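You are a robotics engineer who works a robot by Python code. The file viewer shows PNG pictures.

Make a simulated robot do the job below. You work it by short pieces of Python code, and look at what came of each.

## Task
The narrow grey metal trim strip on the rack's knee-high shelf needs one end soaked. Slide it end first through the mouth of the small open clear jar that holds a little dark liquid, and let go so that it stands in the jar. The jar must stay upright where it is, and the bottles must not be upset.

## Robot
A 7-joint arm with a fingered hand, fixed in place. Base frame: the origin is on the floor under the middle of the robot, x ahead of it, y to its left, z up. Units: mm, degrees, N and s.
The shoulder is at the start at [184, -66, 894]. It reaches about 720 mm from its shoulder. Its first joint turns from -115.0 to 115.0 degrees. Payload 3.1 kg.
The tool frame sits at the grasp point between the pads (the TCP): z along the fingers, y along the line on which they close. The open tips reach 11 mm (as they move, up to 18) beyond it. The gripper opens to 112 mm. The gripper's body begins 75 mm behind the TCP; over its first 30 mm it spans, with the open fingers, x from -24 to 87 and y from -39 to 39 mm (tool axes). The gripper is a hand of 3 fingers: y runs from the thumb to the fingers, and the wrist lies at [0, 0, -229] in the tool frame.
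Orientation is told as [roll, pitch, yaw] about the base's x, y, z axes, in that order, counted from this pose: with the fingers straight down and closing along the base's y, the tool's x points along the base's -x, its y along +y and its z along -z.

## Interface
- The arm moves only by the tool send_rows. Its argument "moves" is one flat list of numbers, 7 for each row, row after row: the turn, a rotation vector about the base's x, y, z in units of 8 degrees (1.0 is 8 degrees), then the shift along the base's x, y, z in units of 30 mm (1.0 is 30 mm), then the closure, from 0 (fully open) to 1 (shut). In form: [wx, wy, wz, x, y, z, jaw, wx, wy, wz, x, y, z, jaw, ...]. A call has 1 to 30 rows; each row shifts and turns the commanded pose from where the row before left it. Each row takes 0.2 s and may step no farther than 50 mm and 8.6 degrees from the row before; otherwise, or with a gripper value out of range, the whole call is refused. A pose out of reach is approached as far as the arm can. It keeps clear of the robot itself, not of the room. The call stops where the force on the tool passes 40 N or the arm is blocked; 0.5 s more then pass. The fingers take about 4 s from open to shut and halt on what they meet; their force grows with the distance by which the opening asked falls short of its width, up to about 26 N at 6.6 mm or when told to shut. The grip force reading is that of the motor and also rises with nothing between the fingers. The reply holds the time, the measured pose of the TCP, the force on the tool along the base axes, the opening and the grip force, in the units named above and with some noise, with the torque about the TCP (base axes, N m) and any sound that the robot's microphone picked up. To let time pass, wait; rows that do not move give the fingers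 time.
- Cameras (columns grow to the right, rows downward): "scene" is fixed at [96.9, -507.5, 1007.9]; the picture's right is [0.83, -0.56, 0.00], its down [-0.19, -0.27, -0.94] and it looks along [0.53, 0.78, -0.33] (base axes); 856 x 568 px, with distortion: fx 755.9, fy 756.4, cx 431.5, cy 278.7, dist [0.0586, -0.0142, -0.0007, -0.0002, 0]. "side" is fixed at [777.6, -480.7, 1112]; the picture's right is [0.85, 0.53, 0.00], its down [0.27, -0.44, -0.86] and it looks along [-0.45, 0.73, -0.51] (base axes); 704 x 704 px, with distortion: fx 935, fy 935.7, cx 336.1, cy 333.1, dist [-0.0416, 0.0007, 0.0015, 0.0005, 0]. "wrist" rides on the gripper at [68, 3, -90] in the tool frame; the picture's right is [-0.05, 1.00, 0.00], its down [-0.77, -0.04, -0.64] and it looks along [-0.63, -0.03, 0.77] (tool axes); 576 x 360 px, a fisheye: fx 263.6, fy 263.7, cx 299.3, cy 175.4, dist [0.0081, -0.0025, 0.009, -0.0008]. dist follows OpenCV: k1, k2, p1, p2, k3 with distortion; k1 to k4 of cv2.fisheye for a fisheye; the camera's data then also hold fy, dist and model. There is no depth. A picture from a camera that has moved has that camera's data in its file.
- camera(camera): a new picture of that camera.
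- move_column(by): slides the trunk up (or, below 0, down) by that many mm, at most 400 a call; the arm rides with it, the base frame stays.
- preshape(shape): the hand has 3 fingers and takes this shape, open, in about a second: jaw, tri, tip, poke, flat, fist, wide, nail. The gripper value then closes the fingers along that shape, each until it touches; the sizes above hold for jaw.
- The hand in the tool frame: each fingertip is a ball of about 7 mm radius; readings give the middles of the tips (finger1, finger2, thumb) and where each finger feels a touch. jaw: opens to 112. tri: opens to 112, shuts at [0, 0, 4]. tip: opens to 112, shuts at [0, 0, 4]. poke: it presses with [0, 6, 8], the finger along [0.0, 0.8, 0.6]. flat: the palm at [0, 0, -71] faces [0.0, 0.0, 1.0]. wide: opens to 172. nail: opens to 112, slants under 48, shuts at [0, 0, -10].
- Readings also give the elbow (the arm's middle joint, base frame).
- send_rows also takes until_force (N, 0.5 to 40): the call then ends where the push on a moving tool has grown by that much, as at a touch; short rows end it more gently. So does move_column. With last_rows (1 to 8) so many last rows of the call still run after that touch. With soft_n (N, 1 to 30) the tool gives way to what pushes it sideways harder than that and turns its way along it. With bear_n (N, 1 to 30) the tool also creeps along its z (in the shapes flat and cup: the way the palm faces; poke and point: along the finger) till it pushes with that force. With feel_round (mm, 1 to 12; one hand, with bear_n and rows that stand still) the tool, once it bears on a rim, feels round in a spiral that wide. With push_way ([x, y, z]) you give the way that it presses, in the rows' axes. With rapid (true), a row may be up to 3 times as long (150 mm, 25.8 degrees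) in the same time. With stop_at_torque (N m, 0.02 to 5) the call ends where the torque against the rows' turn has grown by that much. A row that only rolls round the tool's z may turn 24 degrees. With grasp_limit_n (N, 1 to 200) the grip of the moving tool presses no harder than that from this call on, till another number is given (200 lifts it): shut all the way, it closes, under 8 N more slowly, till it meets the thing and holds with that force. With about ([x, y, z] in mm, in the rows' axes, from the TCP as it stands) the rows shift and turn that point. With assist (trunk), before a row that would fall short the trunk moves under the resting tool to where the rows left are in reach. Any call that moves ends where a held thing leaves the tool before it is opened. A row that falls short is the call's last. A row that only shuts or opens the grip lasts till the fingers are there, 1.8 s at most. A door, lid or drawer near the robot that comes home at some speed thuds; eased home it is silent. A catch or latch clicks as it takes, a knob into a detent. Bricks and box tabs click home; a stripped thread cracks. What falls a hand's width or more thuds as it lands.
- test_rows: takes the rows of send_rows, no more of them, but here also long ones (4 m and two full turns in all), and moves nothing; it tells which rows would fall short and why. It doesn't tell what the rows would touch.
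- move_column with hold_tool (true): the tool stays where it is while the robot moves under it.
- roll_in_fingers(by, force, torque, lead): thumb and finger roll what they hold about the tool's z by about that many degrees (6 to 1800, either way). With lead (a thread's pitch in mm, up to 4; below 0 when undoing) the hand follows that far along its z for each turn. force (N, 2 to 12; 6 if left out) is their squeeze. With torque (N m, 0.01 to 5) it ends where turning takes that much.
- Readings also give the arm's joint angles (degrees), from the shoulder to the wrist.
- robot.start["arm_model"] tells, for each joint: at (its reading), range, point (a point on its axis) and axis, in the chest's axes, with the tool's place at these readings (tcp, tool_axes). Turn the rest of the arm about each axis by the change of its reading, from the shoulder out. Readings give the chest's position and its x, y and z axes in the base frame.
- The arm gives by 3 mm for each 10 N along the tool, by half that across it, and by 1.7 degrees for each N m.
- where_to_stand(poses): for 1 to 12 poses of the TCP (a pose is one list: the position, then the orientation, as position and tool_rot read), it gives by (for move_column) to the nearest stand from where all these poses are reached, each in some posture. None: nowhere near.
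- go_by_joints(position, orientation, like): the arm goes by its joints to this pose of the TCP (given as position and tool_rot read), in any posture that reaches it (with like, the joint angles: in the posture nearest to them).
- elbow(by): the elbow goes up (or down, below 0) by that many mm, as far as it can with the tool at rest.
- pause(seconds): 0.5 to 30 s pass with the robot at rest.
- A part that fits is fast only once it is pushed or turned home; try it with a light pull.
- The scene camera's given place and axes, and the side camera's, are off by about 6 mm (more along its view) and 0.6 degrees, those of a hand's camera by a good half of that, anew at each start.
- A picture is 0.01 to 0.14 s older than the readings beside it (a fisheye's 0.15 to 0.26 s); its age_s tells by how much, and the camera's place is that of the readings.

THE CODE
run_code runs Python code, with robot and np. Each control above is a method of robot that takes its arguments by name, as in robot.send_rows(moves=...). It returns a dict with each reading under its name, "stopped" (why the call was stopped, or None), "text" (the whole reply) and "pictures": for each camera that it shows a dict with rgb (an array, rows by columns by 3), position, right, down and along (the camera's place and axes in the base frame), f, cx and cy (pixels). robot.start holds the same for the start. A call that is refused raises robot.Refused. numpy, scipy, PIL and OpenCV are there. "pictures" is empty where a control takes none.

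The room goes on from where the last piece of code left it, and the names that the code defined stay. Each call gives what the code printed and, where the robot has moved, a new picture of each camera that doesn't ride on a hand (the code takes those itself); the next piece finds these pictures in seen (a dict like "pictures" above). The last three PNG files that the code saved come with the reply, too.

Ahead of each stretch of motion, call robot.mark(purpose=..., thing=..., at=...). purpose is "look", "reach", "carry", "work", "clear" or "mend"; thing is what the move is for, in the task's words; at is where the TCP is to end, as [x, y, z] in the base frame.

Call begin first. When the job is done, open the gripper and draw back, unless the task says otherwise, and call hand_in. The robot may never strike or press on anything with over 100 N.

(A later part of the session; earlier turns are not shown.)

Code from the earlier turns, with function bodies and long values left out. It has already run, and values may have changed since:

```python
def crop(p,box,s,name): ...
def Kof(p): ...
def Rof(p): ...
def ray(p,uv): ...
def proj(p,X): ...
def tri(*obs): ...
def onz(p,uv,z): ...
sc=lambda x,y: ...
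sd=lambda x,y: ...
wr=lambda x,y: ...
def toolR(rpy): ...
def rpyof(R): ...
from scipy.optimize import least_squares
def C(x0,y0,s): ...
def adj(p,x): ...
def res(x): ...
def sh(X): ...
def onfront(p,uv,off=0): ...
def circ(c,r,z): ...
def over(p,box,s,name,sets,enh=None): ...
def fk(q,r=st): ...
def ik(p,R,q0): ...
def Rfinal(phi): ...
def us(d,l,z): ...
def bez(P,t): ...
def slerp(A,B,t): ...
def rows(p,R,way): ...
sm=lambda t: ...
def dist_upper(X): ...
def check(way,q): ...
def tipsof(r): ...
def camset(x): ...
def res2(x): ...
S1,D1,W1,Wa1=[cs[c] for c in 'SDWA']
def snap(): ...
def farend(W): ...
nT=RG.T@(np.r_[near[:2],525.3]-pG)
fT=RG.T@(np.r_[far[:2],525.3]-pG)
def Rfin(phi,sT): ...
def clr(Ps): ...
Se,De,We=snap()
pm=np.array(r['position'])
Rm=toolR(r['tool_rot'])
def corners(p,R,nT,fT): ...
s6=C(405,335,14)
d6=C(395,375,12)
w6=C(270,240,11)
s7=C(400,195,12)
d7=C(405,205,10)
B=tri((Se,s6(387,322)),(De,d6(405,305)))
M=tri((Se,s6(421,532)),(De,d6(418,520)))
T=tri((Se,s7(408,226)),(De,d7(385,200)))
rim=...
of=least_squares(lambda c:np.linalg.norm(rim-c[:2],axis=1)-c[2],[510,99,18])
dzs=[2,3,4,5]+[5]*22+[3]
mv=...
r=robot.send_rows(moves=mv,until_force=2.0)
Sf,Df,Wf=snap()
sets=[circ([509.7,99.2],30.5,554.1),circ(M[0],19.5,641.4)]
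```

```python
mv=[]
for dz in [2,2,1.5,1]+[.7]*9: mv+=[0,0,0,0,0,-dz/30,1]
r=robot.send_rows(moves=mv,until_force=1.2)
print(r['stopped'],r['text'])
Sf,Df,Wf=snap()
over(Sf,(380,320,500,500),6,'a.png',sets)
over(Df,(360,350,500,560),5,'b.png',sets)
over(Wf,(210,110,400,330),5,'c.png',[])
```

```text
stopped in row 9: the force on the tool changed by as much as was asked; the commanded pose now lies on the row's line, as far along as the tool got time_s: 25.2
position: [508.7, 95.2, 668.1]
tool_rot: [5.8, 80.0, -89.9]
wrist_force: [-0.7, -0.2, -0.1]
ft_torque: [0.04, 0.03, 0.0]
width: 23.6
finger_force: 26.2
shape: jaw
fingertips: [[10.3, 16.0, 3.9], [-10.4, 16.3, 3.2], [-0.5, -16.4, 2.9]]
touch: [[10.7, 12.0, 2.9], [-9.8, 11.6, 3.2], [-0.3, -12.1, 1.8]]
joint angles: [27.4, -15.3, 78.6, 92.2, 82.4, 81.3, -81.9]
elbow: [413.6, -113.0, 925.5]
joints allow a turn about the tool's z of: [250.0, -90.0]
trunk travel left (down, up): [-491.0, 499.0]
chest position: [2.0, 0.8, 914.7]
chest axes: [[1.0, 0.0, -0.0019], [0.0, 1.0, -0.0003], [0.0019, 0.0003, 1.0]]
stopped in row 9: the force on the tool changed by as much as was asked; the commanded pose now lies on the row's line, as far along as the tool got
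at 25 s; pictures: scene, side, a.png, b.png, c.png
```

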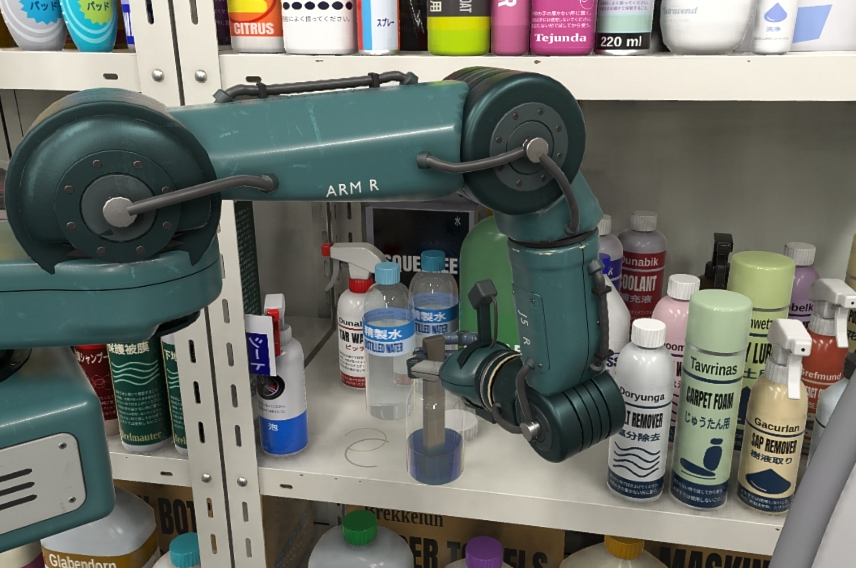

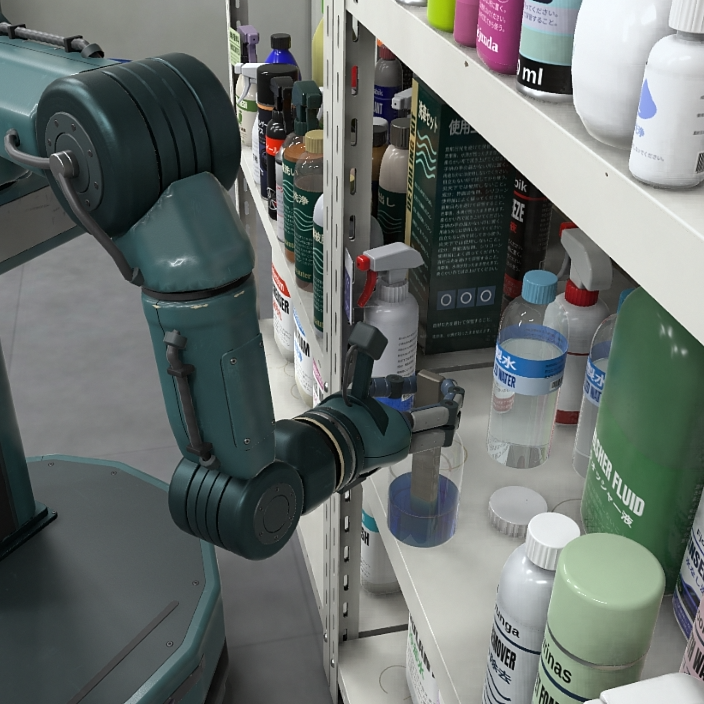

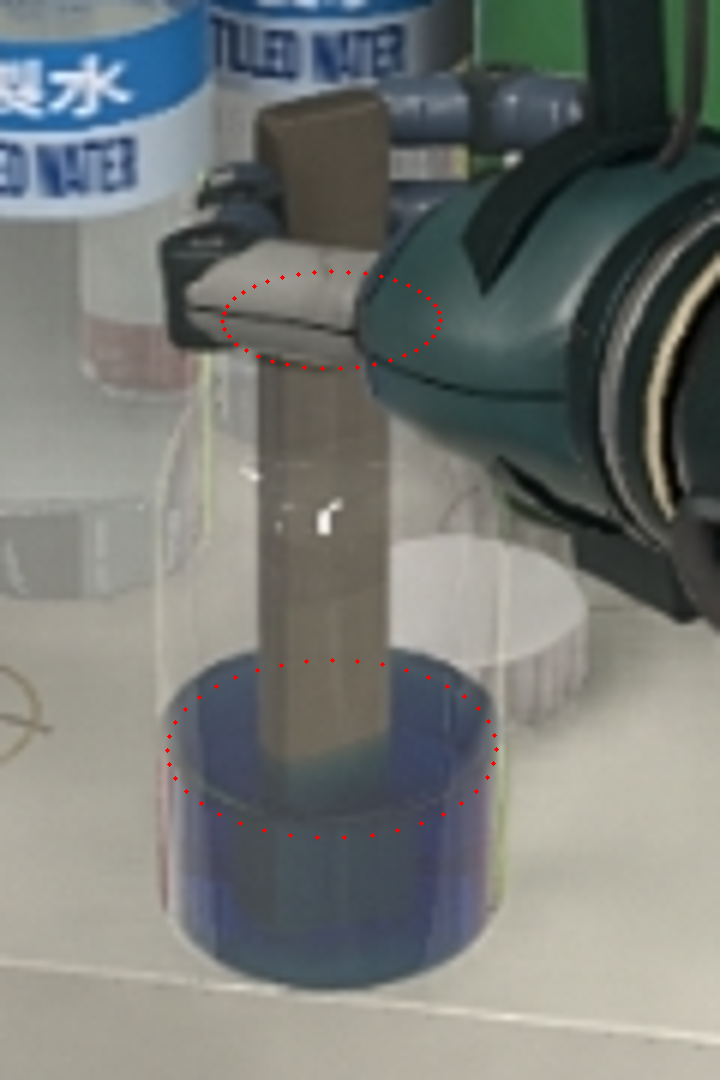

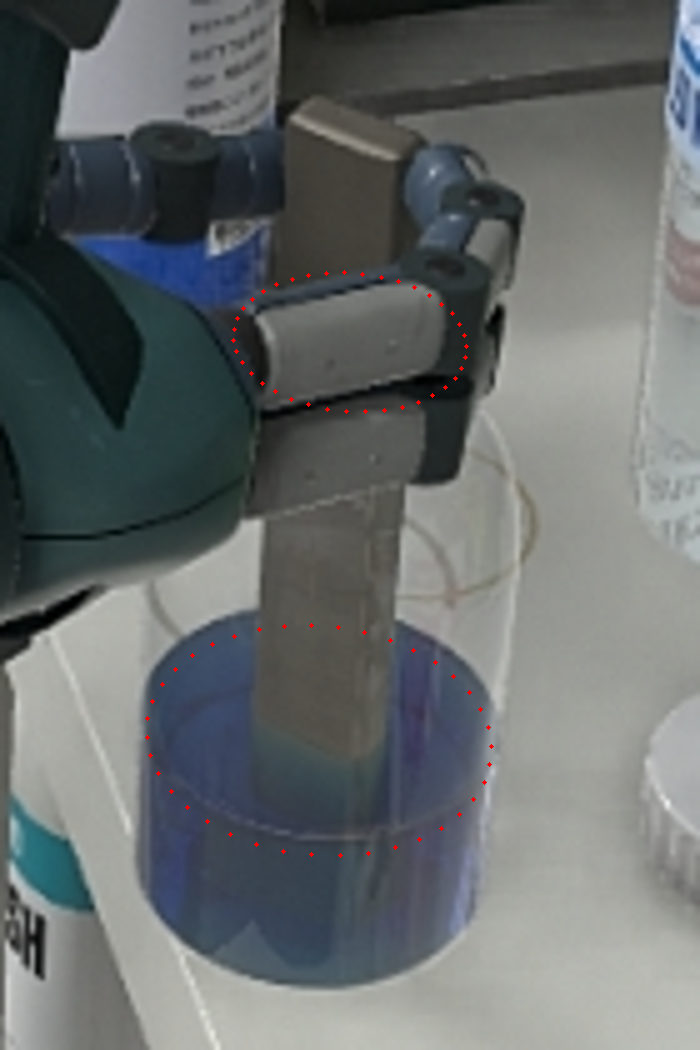

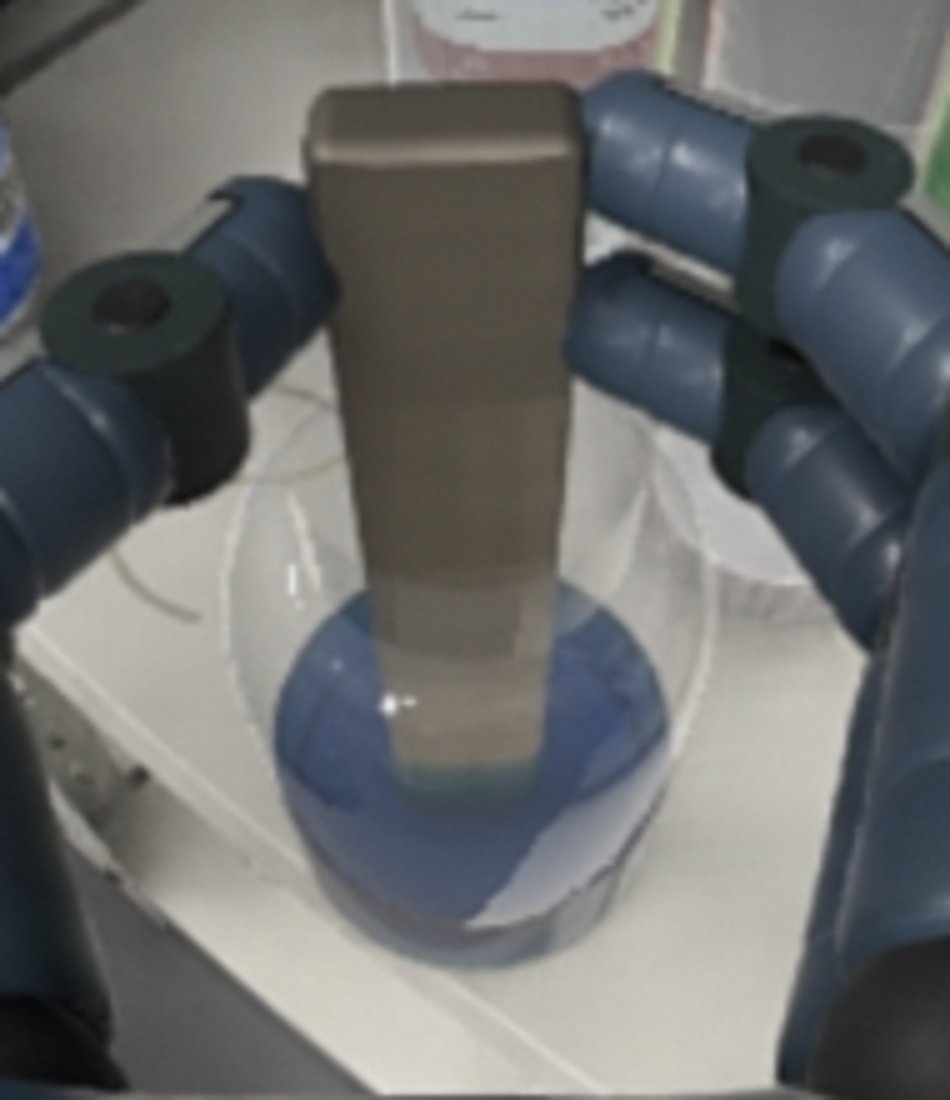

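```python
pm=np.array(r['position']);Rm=toolR(r['tool_rot'])
pend=pm-115*Rm[:,2]+np.array([-20,0,35.])
robot.mark(purpose='clear',thing='grey metal trim strip',at=[float(x) for x in pend])
mv=[]
for j in [.8,.75,.68,.5]: mv+=[0,0,0,0,0,0,j]
r=robot.send_rows(moves=mv)
print(r['stopped'],r['text'])
Sf,Df,Wf=snap()
over(Sf,(380,320,500,500),6,'a.png',sets)
over(Df,(360,350,500,560),5,'b.png',sets)
over(Wf,(180,90,430,330),4,'c.png',[])
```

```text
None time_s: 27.0
position: [508.7, 95.2, 668.0]
tool_rot: [6.0, 80.2, -89.9]
wrist_force: [0.2, 0.3, 0.8]
mean force: [0.0, 0.05, 0.39]
ft_torque: [0.03, 0.0, 0.0]
width: 55.1
finger_force: 0.1
shape: jaw
fingertips: [[9.7, 34.3, 4.3], [-10.0, 33.4, 4.6], [0.1, -35.6, 3.0]]
joint angles: [27.4, -15.3, 78.6, 92.3, 82.4, 81.3, -81.9]
elbow: [413.6, -113.0, 925.5]
joints allow a turn about the tool's z of: [250.0, -90.0]
trunk travel left (down, up): [-491.0, 499.0]
chest position: [2.0, 0.8, 914.6]
chest axes: [[1.0, 0.0, -0.0019], [0.0, 1.0, -0.0003], [0.0019, 0.0003, 1.0]]
at 27 s; pictures: scene, side, a.png, b.png, c.png
```

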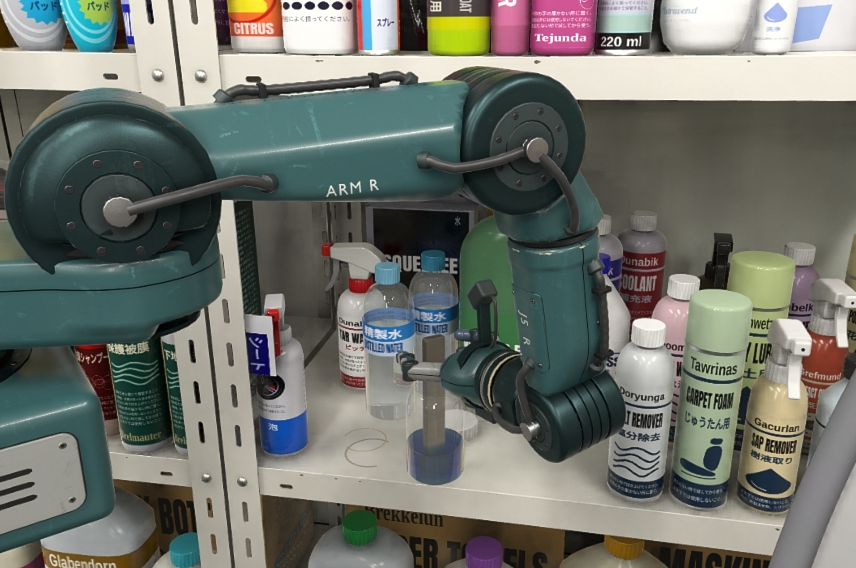

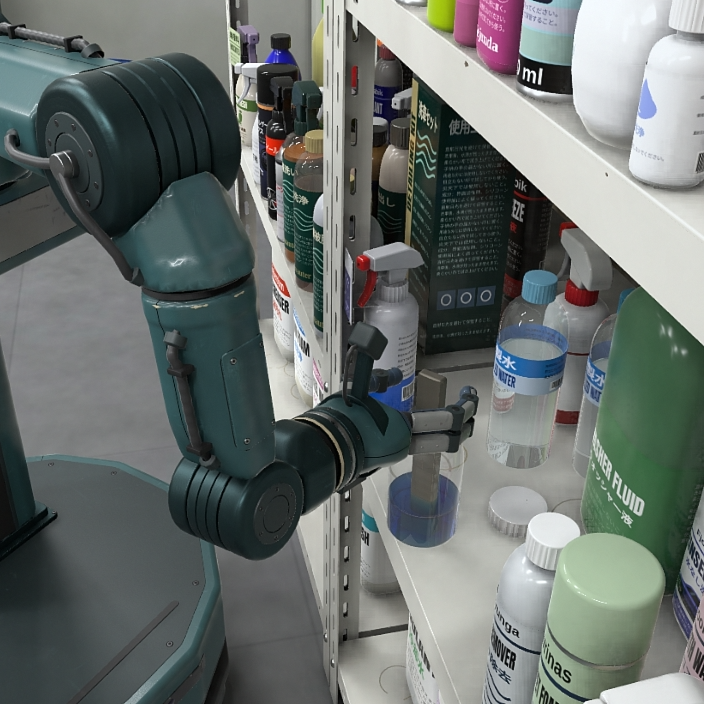

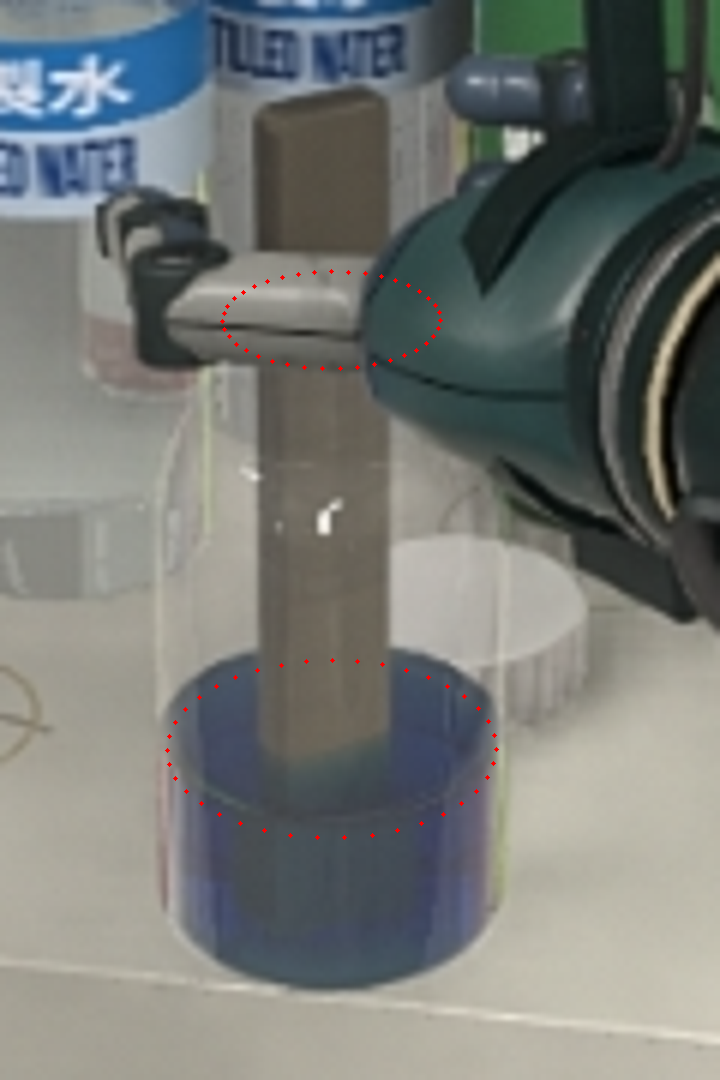

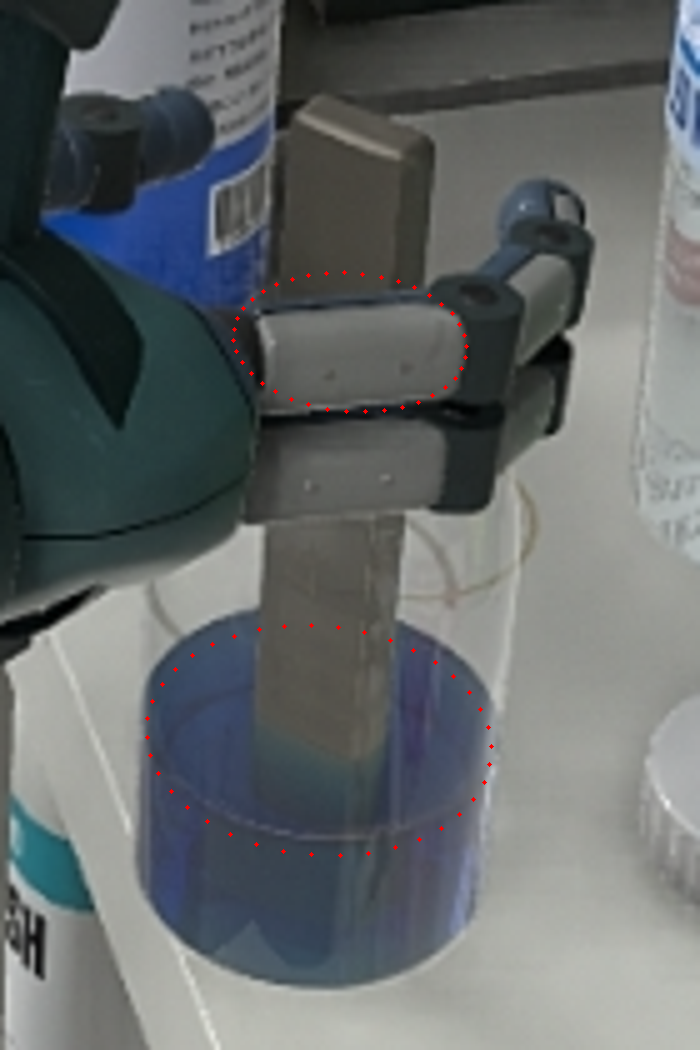

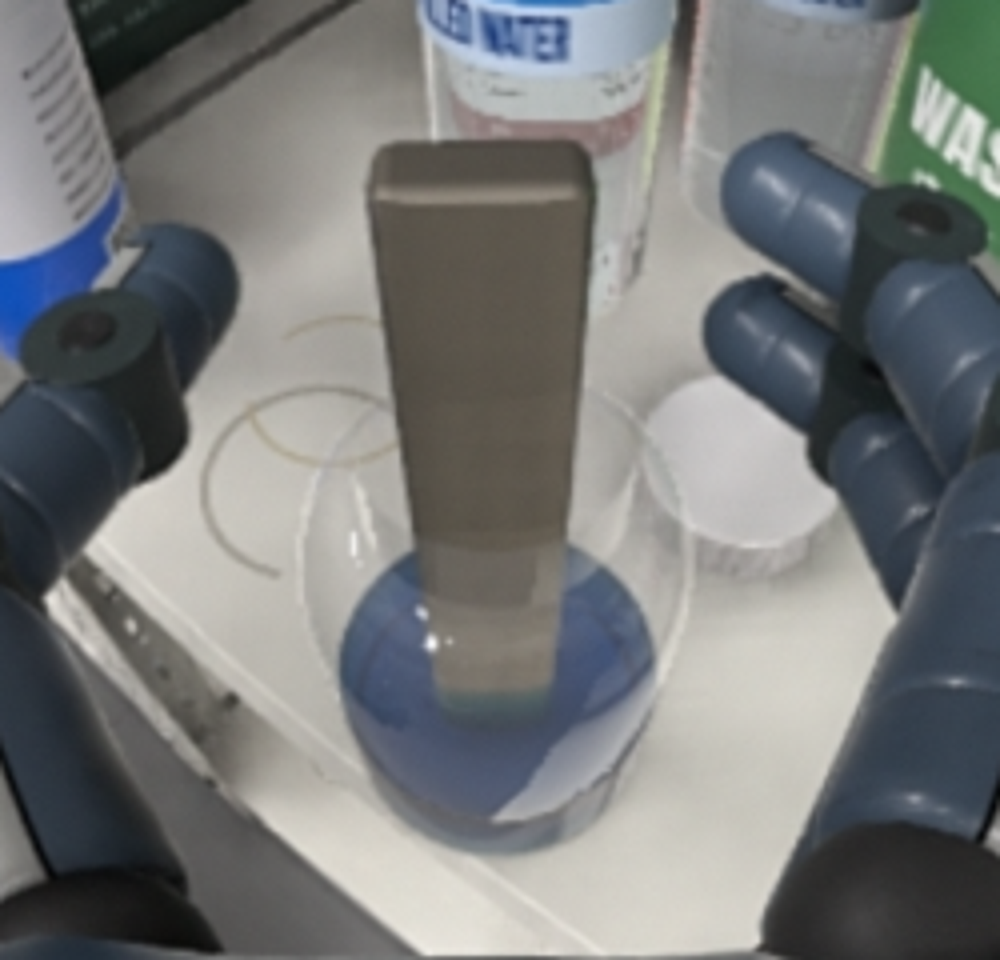

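```python
pend=np.array([450,12,725.])
way=[]
for i in range(1,11):
    u=i/10;t=.7*sm(u)+.3*u
    way.append((bez([pm,pm-65*Rm[:,2]+[0,0,22],pend],t),Rm,max(0,.5-.06*i)))
mv=rows(pm,Rm,way)
tt=robot.test_rows(moves=mv)['text'];print(tt, proj(S1,pend-229*Rm[:,2]))
if 'every row is in reach' in tt:
    robot.mark(purpose='clear',thing='grey metal trim strip',at=[float(x) for x in pend])
    r=robot.send_rows(moves=mv)
    print(r['stopped'],r['text'])
Sf,Df,Wf=snap()
over(Sf,(380,320,500,500),6,'a.png',sets)
over(Df,(360,350,500,560),5,'b.png',sets)
crop(Wf,(0,0,576,360),2,'c.png')
```

```text
every row is in reach
fingertips at the last pose, as now bent (base frame): [[484.0, 16.0, 736.0], [484.0, 12.0, 716.0], [414.0, 20.0, 725.0]] [[601.90640177 410.67194763]]
None time_s: 29.4
position: [450.2, 13.6, 726.5]
tool_rot: [6.1, 80.0, -89.8]
wrist_force: [-0.6, -0.1, 0.6]
ft_torque: [-0.01, 0.0, 0.02]
width: 112.0
finger_force: 0.1
shape: jaw
fingertips: [[10.5, 63.2, 4.8], [-9.2, 62.6, 4.1], [0.2, -63.0, 4.2]]
joint angles: [38.8, -13.0, 63.8, 109.7, 69.3, 82.4, -85.0]
elbow: [370.3, -185.2, 987.5]
joints allow a turn about the tool's z of: [250.0, -90.0]
trunk travel left (down, up): [-491.0, 499.0]
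chest position: [1.0, -0.1, 914.2]
chest axes: [[1.0, 0.0, -0.0015], [0.0, 1.0, 0.0003], [0.0015, -0.0003, 1.0]]
at 29 s; pictures: scene, side, a.png, b.png, c.png
```

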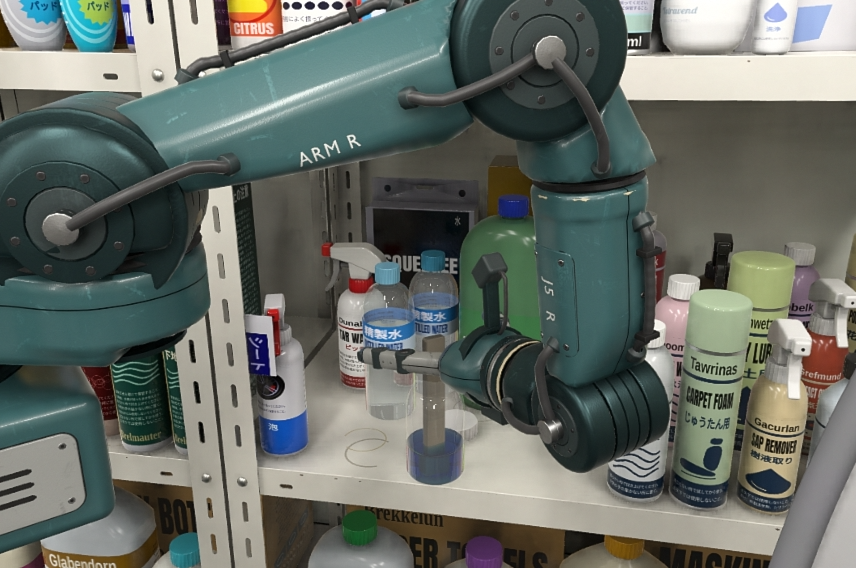

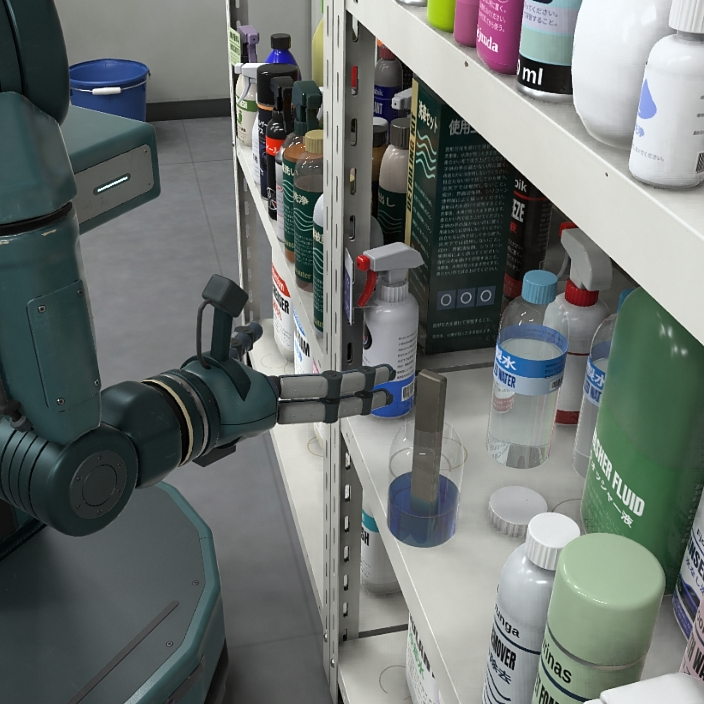

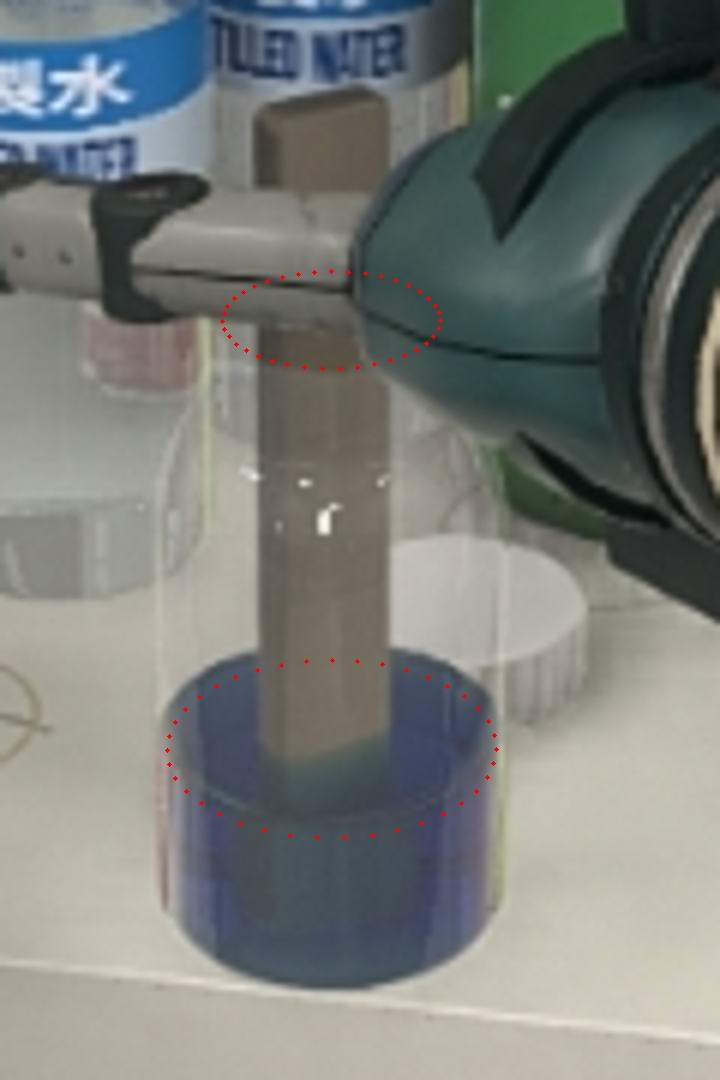

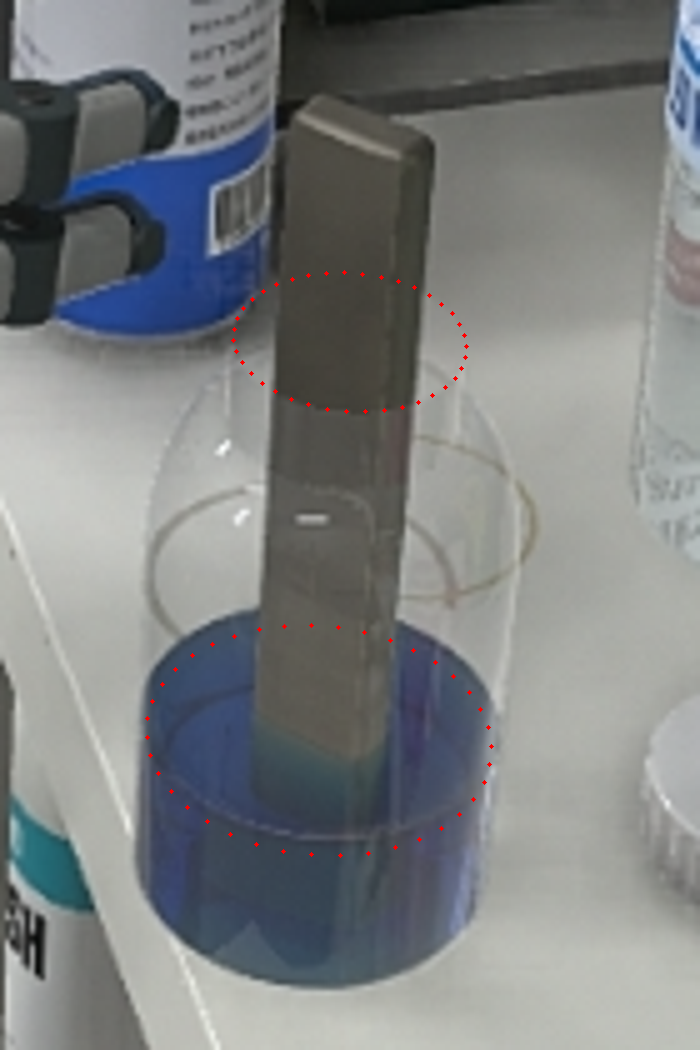

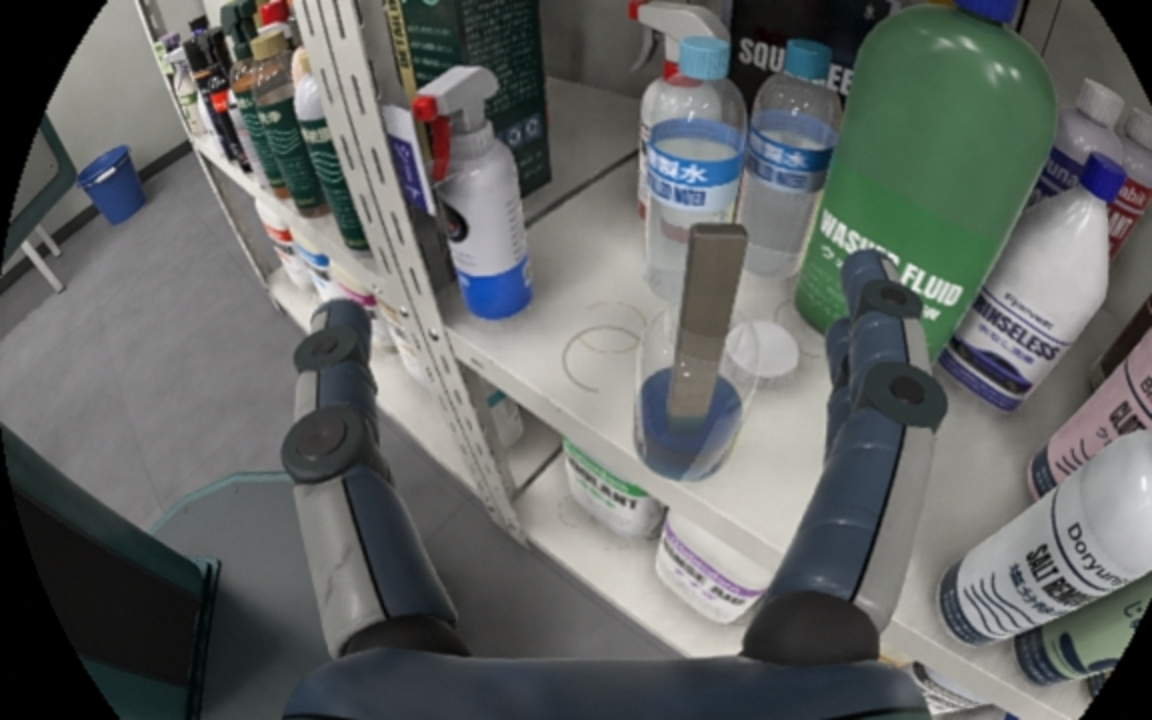

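Request:
hand_in()

```text
Handed in.
```

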